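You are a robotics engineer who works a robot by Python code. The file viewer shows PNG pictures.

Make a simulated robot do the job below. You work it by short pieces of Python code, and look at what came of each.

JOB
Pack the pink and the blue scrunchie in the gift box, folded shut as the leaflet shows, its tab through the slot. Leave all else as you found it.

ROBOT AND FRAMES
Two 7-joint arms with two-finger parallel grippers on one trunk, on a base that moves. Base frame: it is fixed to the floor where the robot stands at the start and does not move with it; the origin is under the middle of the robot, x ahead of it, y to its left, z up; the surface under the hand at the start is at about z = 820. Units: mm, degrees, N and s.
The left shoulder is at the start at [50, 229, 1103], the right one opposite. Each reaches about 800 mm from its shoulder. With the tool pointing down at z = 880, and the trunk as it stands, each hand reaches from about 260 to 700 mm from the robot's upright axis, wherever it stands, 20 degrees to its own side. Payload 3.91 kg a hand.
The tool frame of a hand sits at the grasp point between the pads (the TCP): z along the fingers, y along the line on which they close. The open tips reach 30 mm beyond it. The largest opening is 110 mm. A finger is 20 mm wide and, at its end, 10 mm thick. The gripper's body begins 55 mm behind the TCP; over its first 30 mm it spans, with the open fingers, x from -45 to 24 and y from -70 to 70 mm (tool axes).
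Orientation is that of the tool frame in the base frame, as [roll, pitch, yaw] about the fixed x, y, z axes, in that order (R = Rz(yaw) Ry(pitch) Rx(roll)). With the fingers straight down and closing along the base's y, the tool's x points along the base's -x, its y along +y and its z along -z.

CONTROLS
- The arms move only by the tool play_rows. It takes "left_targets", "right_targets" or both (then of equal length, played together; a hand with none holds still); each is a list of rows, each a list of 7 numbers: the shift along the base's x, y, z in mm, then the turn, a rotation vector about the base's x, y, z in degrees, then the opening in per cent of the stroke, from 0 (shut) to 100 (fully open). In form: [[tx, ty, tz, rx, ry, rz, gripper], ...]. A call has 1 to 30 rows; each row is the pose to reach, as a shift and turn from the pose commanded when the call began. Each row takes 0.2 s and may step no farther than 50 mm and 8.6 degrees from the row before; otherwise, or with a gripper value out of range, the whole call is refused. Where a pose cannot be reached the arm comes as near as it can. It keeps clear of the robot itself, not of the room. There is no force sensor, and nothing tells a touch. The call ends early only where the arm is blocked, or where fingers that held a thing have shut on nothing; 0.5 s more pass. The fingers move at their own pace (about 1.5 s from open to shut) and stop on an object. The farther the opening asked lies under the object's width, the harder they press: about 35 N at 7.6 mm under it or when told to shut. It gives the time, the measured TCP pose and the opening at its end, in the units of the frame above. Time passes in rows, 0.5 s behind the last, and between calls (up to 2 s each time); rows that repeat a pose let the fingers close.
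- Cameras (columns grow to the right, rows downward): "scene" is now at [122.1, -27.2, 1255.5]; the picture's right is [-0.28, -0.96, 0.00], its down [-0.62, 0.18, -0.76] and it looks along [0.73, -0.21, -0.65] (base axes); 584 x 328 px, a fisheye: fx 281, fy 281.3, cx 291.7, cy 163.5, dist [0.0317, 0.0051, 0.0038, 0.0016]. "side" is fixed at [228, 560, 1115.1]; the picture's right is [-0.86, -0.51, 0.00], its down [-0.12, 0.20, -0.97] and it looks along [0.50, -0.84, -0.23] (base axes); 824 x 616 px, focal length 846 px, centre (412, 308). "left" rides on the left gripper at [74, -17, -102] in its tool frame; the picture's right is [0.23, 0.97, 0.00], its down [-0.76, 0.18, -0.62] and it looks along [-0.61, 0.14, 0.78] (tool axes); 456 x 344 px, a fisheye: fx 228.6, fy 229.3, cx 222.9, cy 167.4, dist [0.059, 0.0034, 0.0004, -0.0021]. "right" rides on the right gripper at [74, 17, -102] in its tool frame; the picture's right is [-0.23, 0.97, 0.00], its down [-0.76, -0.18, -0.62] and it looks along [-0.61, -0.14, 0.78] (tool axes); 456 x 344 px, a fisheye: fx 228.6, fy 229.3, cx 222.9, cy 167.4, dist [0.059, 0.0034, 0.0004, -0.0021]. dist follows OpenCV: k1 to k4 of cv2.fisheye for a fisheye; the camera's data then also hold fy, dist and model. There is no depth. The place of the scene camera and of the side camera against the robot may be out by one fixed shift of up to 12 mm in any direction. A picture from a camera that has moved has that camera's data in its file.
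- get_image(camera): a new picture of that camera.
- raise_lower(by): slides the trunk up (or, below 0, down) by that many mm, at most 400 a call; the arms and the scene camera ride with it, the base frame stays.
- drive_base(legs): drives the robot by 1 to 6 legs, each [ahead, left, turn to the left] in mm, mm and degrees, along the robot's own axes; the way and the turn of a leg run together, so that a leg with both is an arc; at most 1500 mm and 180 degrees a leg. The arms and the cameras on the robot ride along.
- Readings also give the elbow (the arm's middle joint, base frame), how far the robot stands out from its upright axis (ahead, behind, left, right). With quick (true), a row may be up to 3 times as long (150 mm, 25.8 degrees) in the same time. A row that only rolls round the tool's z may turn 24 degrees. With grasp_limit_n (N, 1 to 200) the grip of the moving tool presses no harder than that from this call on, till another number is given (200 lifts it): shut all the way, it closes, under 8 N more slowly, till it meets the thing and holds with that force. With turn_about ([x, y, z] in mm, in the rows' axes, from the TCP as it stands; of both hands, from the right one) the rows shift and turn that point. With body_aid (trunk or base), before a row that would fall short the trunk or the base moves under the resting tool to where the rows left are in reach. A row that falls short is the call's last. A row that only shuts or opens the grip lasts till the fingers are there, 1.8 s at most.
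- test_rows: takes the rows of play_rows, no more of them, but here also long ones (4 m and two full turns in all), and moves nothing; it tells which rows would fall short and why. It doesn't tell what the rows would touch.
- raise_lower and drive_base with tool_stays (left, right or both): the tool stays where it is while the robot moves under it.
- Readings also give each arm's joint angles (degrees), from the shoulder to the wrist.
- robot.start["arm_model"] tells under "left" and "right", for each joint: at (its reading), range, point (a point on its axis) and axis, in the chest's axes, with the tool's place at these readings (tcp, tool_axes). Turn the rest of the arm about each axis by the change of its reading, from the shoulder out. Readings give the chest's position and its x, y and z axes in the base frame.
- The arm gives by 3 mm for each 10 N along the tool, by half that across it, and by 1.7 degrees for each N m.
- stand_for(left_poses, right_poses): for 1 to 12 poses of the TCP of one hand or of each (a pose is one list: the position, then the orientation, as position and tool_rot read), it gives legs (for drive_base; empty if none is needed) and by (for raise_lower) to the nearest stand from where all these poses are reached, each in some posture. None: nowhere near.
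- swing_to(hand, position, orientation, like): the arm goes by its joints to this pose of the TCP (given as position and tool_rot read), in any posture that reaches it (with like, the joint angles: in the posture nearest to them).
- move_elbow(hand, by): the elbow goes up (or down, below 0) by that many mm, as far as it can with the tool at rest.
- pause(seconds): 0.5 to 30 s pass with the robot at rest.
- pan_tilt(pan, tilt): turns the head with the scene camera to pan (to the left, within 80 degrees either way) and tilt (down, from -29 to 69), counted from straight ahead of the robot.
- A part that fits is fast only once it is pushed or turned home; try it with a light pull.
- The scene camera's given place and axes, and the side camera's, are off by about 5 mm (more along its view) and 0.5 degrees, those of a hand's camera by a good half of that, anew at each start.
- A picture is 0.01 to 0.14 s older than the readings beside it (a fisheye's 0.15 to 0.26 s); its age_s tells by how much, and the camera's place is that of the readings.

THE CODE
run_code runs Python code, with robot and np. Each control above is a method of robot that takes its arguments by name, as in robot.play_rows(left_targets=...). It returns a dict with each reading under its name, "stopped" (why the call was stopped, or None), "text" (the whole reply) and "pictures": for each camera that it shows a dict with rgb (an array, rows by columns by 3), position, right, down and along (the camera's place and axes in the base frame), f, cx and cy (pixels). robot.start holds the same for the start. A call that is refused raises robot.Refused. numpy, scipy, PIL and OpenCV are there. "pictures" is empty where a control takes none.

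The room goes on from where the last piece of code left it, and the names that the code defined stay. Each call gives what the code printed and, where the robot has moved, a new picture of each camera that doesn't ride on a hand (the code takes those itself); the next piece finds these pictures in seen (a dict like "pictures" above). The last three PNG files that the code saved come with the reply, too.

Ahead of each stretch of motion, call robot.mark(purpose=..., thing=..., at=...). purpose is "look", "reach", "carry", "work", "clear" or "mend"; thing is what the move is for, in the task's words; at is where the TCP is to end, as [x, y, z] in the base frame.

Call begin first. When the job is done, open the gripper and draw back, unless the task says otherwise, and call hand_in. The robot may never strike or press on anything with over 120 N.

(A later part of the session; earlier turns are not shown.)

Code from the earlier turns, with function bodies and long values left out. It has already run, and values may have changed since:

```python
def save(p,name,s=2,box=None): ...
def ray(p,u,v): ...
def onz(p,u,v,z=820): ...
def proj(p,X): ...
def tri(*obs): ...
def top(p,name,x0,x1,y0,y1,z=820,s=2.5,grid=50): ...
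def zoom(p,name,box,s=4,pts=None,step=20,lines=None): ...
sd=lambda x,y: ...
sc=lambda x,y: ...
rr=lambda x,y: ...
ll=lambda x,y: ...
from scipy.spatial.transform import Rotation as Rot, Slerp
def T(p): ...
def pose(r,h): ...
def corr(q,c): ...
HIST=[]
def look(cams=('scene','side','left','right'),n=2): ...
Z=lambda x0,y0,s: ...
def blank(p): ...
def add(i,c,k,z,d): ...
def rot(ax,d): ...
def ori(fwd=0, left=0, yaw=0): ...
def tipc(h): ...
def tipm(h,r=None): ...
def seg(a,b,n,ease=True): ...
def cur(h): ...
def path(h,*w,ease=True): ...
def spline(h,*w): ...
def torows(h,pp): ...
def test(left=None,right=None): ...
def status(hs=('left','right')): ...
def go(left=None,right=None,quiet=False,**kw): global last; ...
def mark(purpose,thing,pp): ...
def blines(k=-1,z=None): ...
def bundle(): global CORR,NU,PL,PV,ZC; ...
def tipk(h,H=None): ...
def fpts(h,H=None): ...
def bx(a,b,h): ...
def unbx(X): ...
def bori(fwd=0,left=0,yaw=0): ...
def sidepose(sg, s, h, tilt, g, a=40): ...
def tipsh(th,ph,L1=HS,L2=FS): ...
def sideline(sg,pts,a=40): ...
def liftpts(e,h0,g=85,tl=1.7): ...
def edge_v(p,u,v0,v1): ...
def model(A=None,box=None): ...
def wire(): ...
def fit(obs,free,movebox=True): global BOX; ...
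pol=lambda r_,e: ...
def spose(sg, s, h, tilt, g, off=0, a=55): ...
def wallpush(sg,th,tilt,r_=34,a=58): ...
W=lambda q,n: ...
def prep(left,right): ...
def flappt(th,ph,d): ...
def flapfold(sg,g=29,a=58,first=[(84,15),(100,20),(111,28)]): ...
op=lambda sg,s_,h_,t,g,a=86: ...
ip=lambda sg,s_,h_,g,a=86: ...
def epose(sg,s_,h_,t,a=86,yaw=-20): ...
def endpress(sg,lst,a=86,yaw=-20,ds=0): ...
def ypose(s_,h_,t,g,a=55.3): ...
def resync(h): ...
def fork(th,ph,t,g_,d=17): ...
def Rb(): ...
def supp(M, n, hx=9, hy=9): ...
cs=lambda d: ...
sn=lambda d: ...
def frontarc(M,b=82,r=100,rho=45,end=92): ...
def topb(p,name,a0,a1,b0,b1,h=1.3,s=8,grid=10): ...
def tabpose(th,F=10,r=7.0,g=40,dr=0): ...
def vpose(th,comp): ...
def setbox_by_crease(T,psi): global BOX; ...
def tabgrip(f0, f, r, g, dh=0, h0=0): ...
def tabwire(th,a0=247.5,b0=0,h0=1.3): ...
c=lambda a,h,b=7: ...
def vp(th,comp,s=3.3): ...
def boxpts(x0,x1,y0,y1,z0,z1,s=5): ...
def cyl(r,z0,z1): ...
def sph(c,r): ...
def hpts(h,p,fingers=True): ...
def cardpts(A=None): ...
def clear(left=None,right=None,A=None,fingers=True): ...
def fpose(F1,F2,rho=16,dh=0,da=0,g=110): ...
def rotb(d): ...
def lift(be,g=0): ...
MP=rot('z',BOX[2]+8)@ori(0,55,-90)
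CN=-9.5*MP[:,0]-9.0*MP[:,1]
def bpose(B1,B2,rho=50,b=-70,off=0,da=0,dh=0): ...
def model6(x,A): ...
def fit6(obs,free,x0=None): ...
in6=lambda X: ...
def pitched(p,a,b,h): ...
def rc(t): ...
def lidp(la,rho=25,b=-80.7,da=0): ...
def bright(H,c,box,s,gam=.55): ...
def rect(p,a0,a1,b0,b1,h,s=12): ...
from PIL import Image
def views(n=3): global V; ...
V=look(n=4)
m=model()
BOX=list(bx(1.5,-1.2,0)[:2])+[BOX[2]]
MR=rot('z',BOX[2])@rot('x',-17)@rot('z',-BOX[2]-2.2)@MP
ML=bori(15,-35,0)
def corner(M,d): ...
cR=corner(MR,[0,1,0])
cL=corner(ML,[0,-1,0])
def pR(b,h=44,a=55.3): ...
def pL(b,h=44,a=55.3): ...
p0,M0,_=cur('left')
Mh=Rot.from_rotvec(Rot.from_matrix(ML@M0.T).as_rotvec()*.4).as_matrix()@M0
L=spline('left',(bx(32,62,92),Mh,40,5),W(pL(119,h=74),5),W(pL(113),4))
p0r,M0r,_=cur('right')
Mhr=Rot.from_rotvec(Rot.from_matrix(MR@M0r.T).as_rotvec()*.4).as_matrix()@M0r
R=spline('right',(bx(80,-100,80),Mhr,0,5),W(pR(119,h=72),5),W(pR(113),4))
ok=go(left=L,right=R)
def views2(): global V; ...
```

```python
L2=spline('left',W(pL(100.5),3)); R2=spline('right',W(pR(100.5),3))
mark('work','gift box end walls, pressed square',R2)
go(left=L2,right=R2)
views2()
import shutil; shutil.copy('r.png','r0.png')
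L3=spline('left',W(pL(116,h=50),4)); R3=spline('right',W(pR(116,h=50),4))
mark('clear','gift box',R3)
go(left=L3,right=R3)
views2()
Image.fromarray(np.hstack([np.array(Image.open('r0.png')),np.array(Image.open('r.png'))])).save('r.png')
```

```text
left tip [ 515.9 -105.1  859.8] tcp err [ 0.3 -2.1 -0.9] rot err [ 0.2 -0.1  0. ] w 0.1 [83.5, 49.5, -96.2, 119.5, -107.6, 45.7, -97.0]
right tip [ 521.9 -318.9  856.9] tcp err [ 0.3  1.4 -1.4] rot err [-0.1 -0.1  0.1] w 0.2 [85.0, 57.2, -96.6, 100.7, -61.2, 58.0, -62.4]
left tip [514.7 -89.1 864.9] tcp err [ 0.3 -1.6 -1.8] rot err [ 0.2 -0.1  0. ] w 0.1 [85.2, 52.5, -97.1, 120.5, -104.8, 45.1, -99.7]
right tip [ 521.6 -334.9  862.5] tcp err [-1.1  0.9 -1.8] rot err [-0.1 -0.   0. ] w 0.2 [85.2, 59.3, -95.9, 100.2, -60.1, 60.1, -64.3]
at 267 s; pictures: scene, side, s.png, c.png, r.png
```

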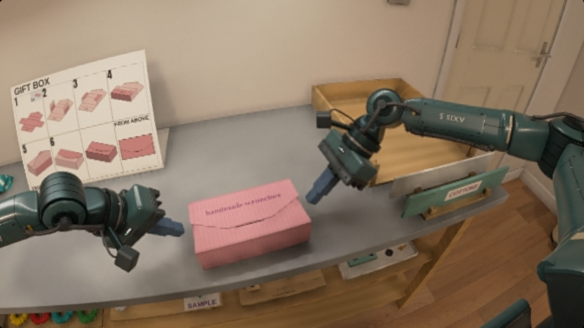

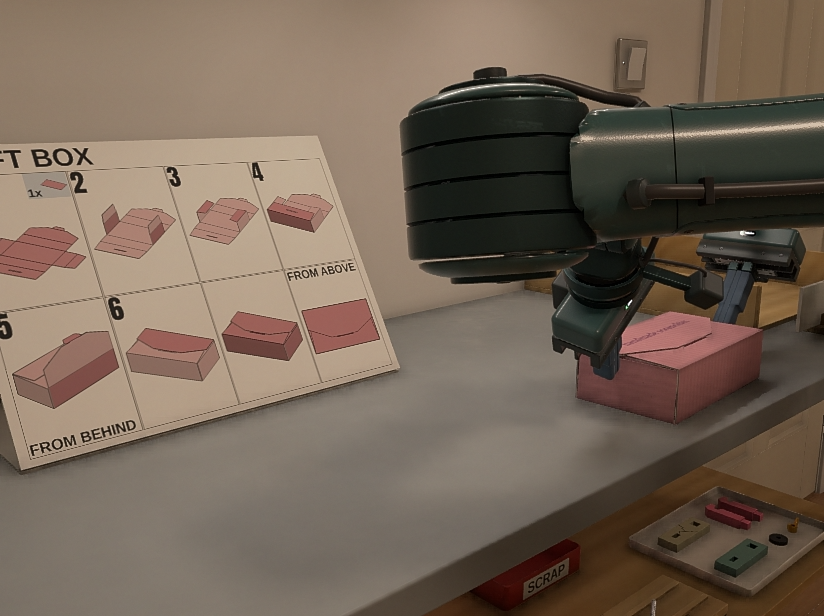

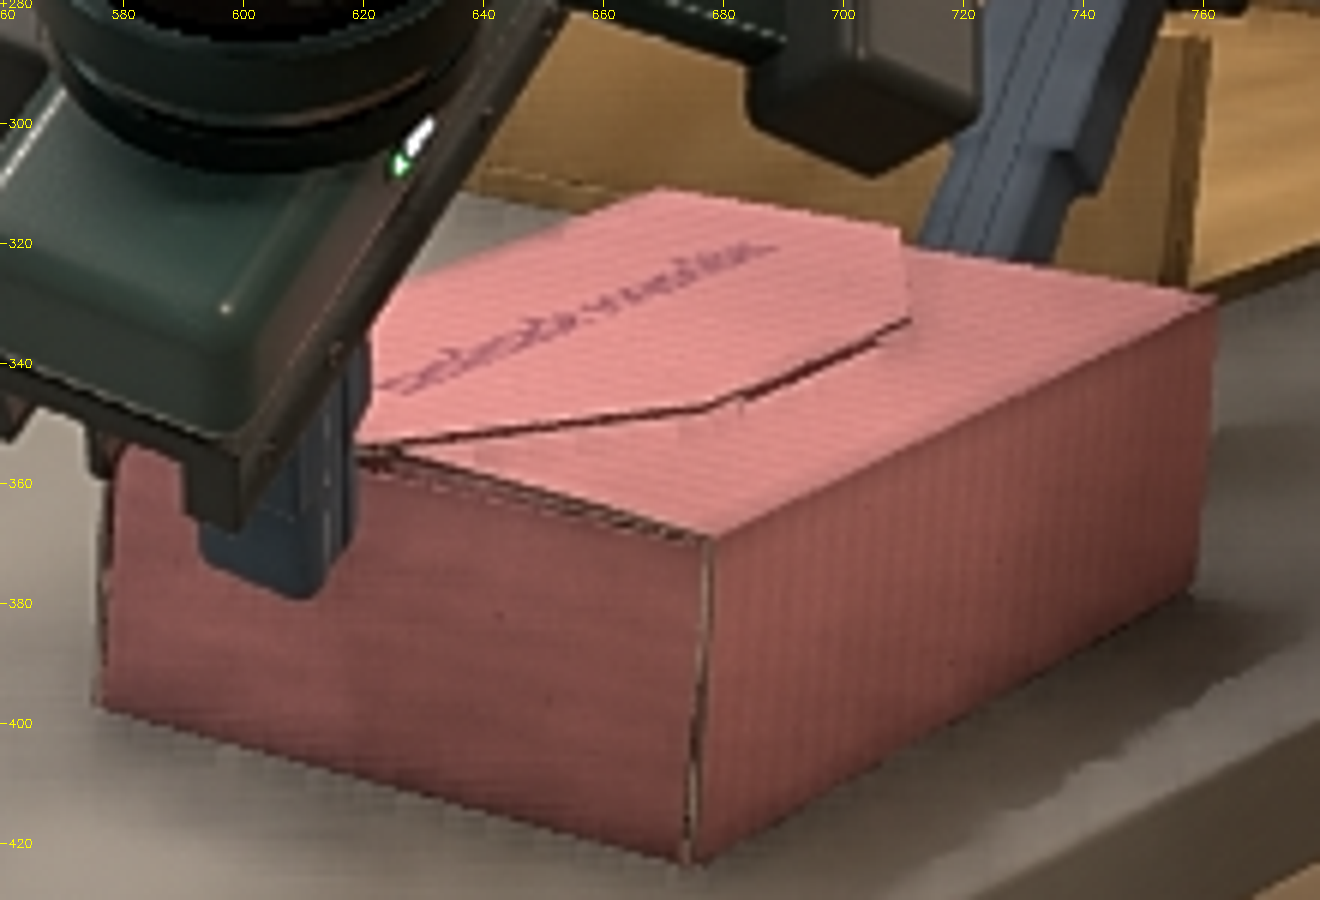

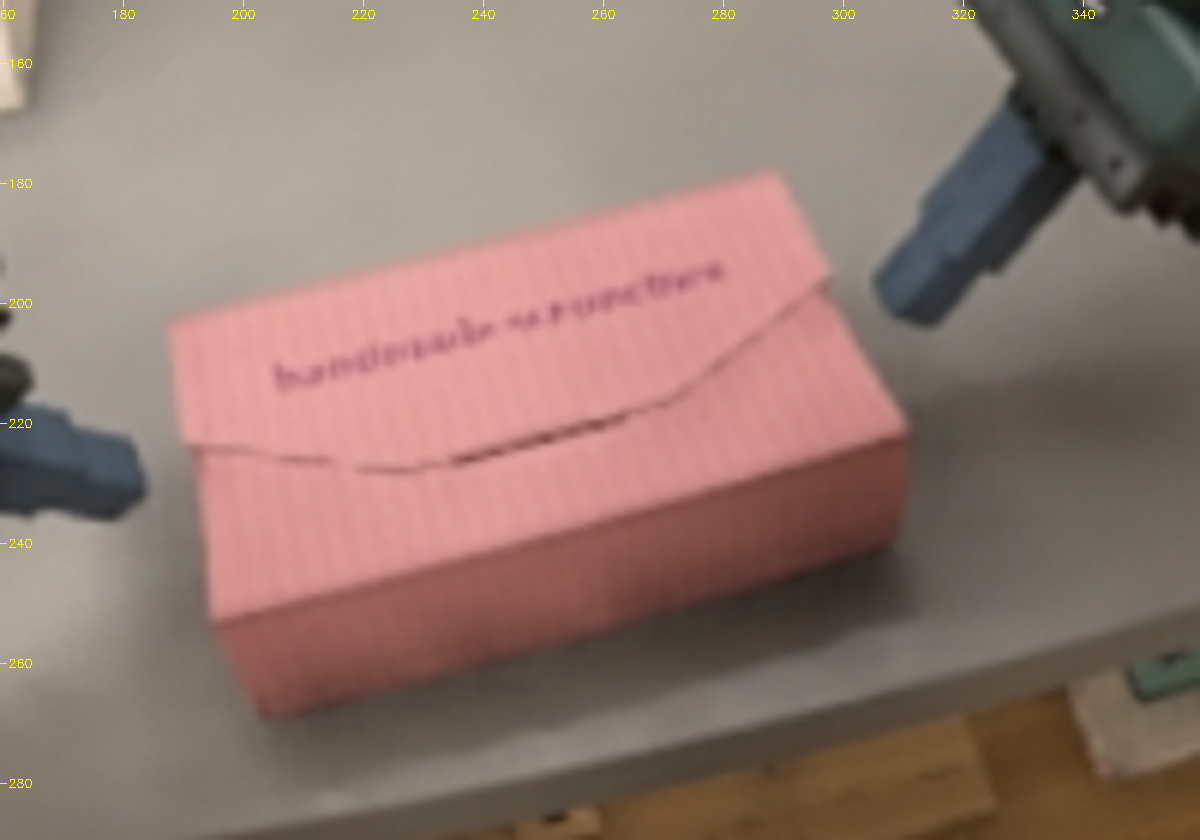

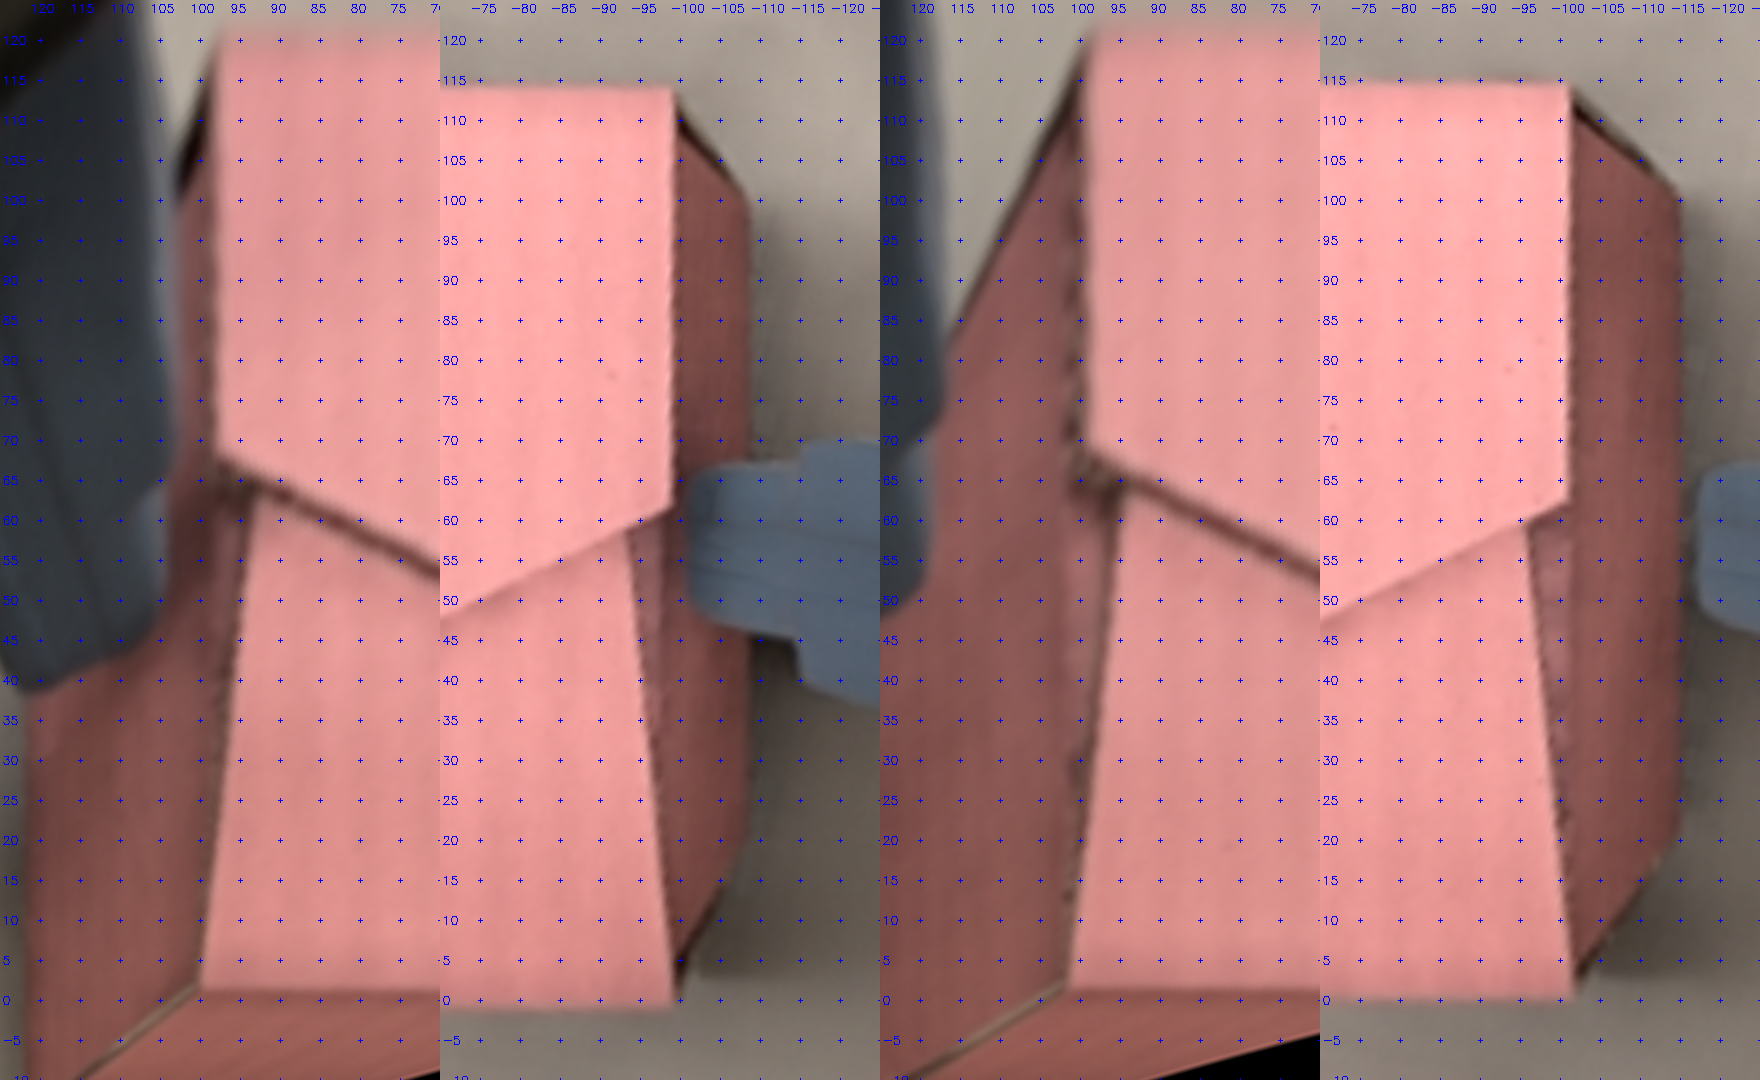

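```python
H_before=HIST[-1]
MR2=rot('x',-12)@MR; ML2=bori(15,-22,0)
L=spline('left',(bx(55,150,90),ML,25,4),(bx(15,215,170),ML2,110,7))
R=spline('right',(bx(50,-140,92),MR,25,4),(bx(10,-175,175),MR2,110,7))
t=test(left=L,right=R)
clear(left=L,right=R)
if 'every row is in reach' in t['text']:
    mark('clear','gift box',R)
    go(left=L,right=R)
    last=robot.pause(seconds=1)
    V1=look(n=4); H1=HIST[-1]
    last=robot.pause(seconds=6)
    V=look(n=4); H2=HIST[-1]
    Image.fromarray(np.vstack([bright(H,'side',(560,295,780,430),5,gam=.8) for H in (H1,H2)])).save('s.png')
    Image.fromarray(np.vstack([np.array(Image.fromarray(x).resize((1168,656),Image.BICUBIC)) for x in (robot.start['pictures']['scene']['rgb'],V['scene']['rgb'])])).save('c.png')
    Image.fromarray(np.hstack([np.array(Image.fromarray(V[c]['rgb']).resize((912,688),Image.BICUBIC)) for c in ('left','right')])).save('r.png')
```

```text
every row is in reach
0 hands 235 left: card 11 table 43 right: card 14 table 43
1 hands 243 left: card 22 table 53 right: card 23 table 56
2 hands 253 left: card 38 table 65 right: card 37 table 72
3 hands 263 left: card 53 table 75 right: card 51 table 86
4 hands 273 left: card 68 table 86 right: card 65 table 100
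5 hands 284 left: card 86 table 97 right: card 81 table 115
6 hands 296 left: card 105 table 109 right: card 97 table 131
7 hands 308 left: card 122 table 121 right: card 113 table 146
8 hands 317 left: card 136 table 131 right: card 126 table 158
9 hands 323 left: card 145 table 139 right: card 134 table 167
10 hands 325 left: card 146 table 144 right: card 137 table 170
left tip [458.   -2.6 988.3] tcp err [-0.9 -1.4 -2.2] rot err [-0.  -0.3  0.2] w 109.4 [103.0, 65.8, -86.5, 131.3, -83.4, 72.4, -106.0]
right tip [ 481.1 -389.2  994.3] tcp err [-0.   1.4 -1.1] rot err [-0.   0.1 -0.2] w 109.7 [103.8, 66.7, -90.7, 108.5, -60.4, 83.5, -49.9]
at 277 s; pictures: scene, side, s.png, c.png, r.png
```

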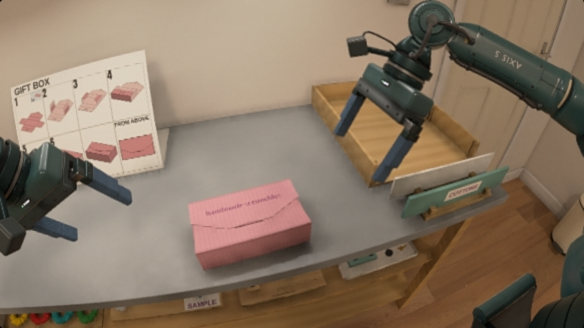

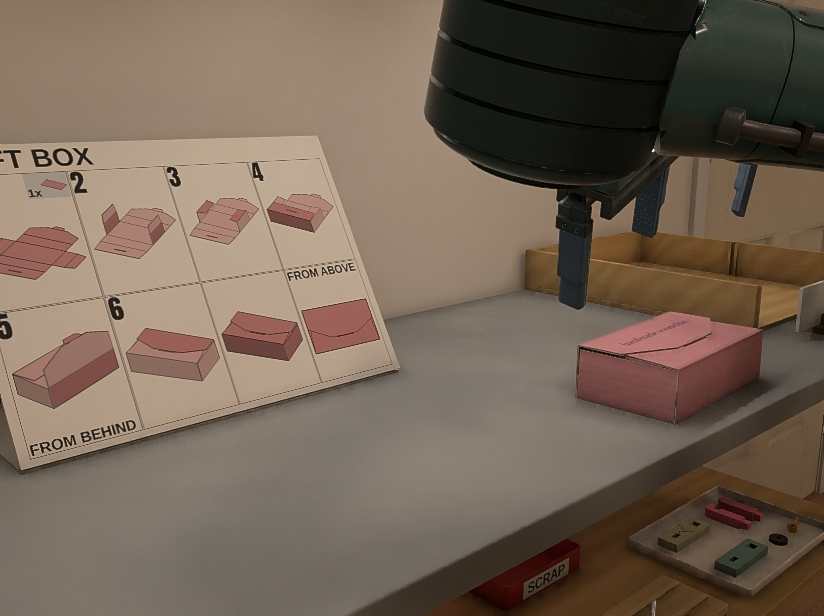

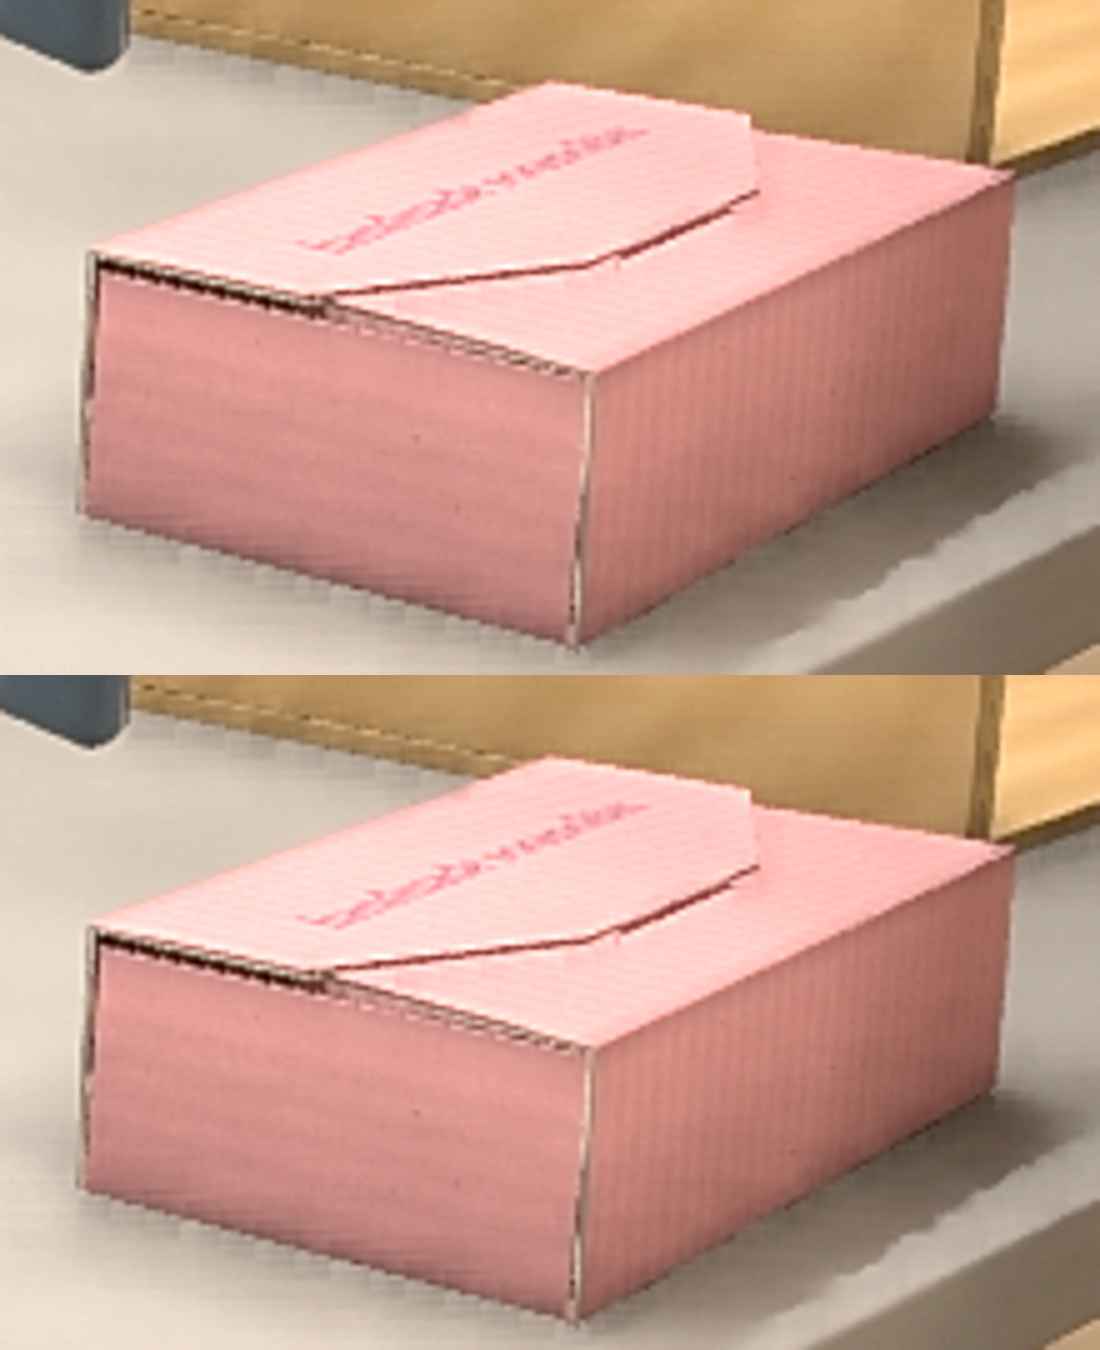

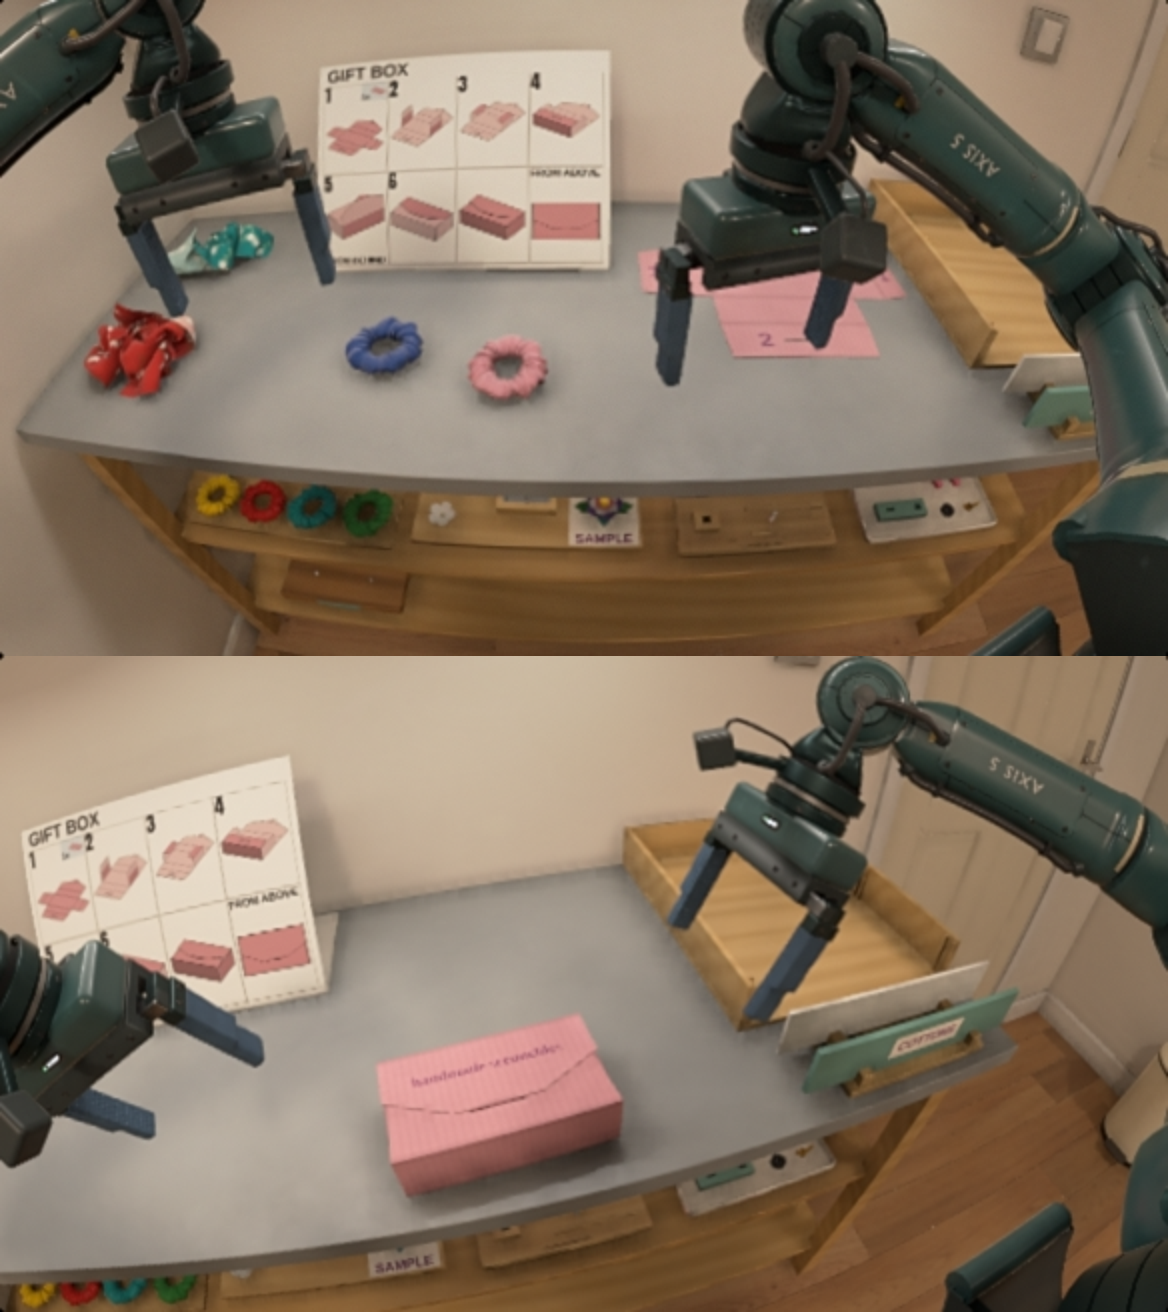

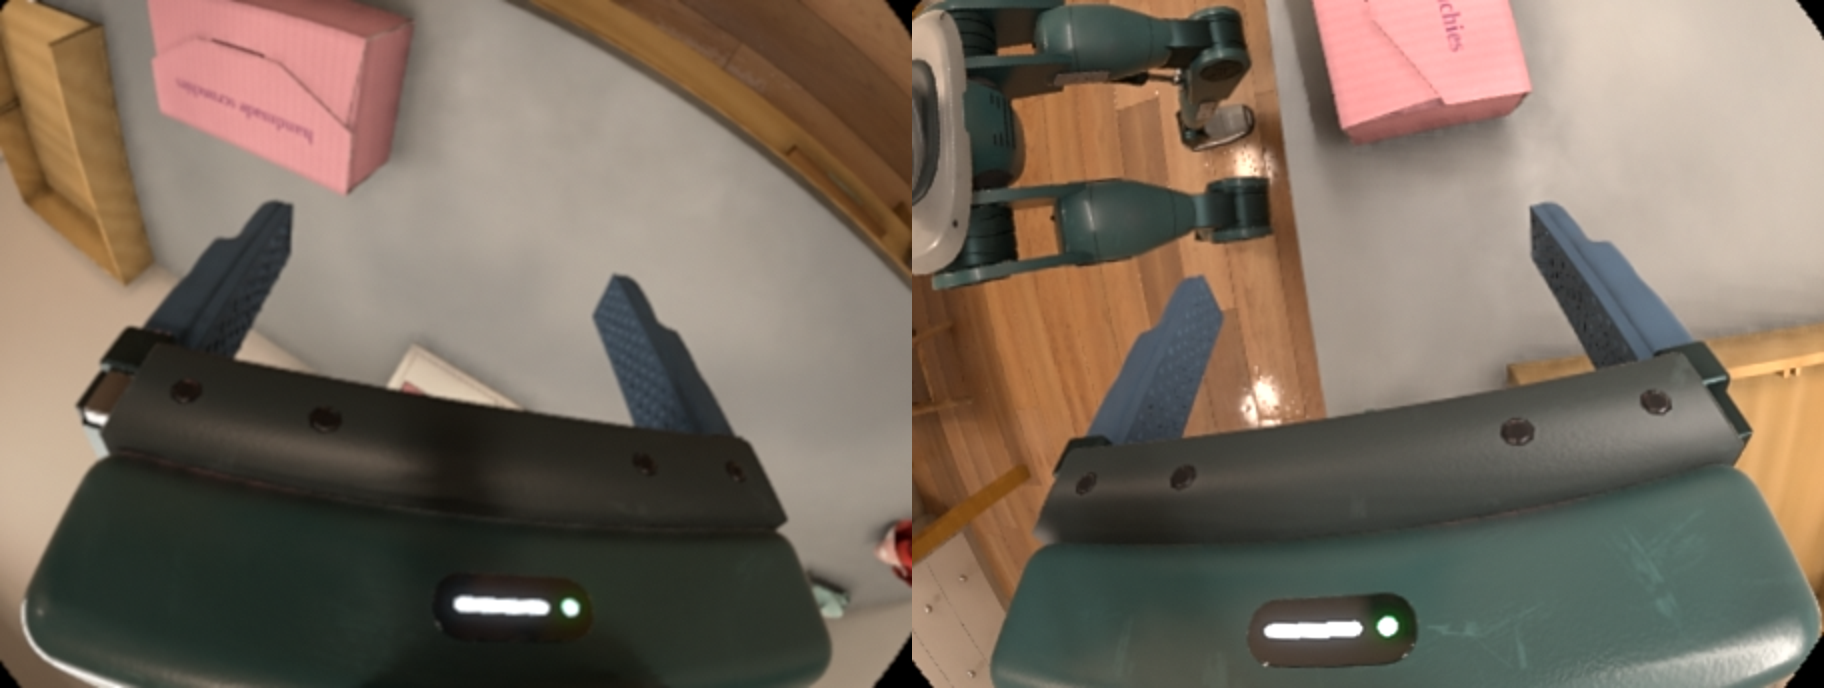

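```python
a=robot.start['pictures']['side']['rgb']; b=robot.get_image(camera='side')['pictures']['side']['rgb']
Image.fromarray(np.clip(np.hstack([a,b])*1.3,0,255).astype(np.uint8)).save('cmp.png')
```

```text
at 277 s; pictures: cmp.png
```

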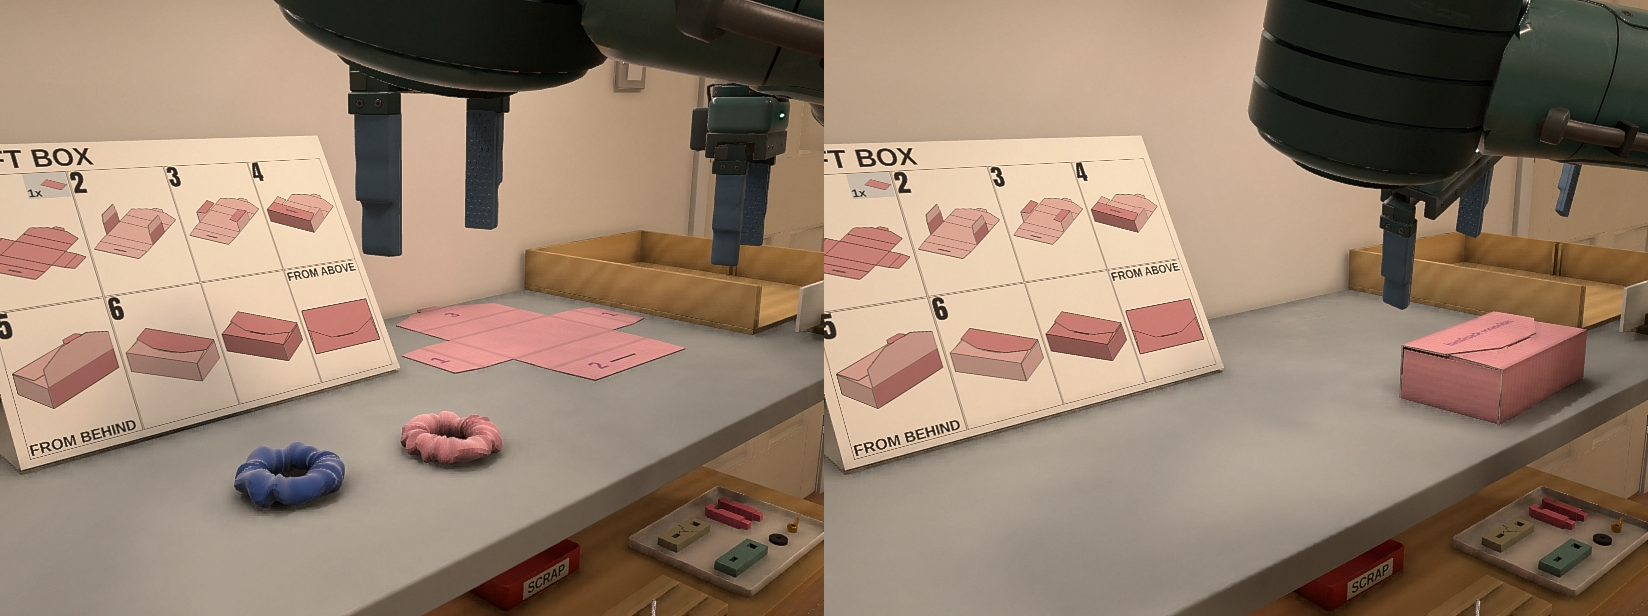

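Request:
hand_in()

```text
Handed in.
```

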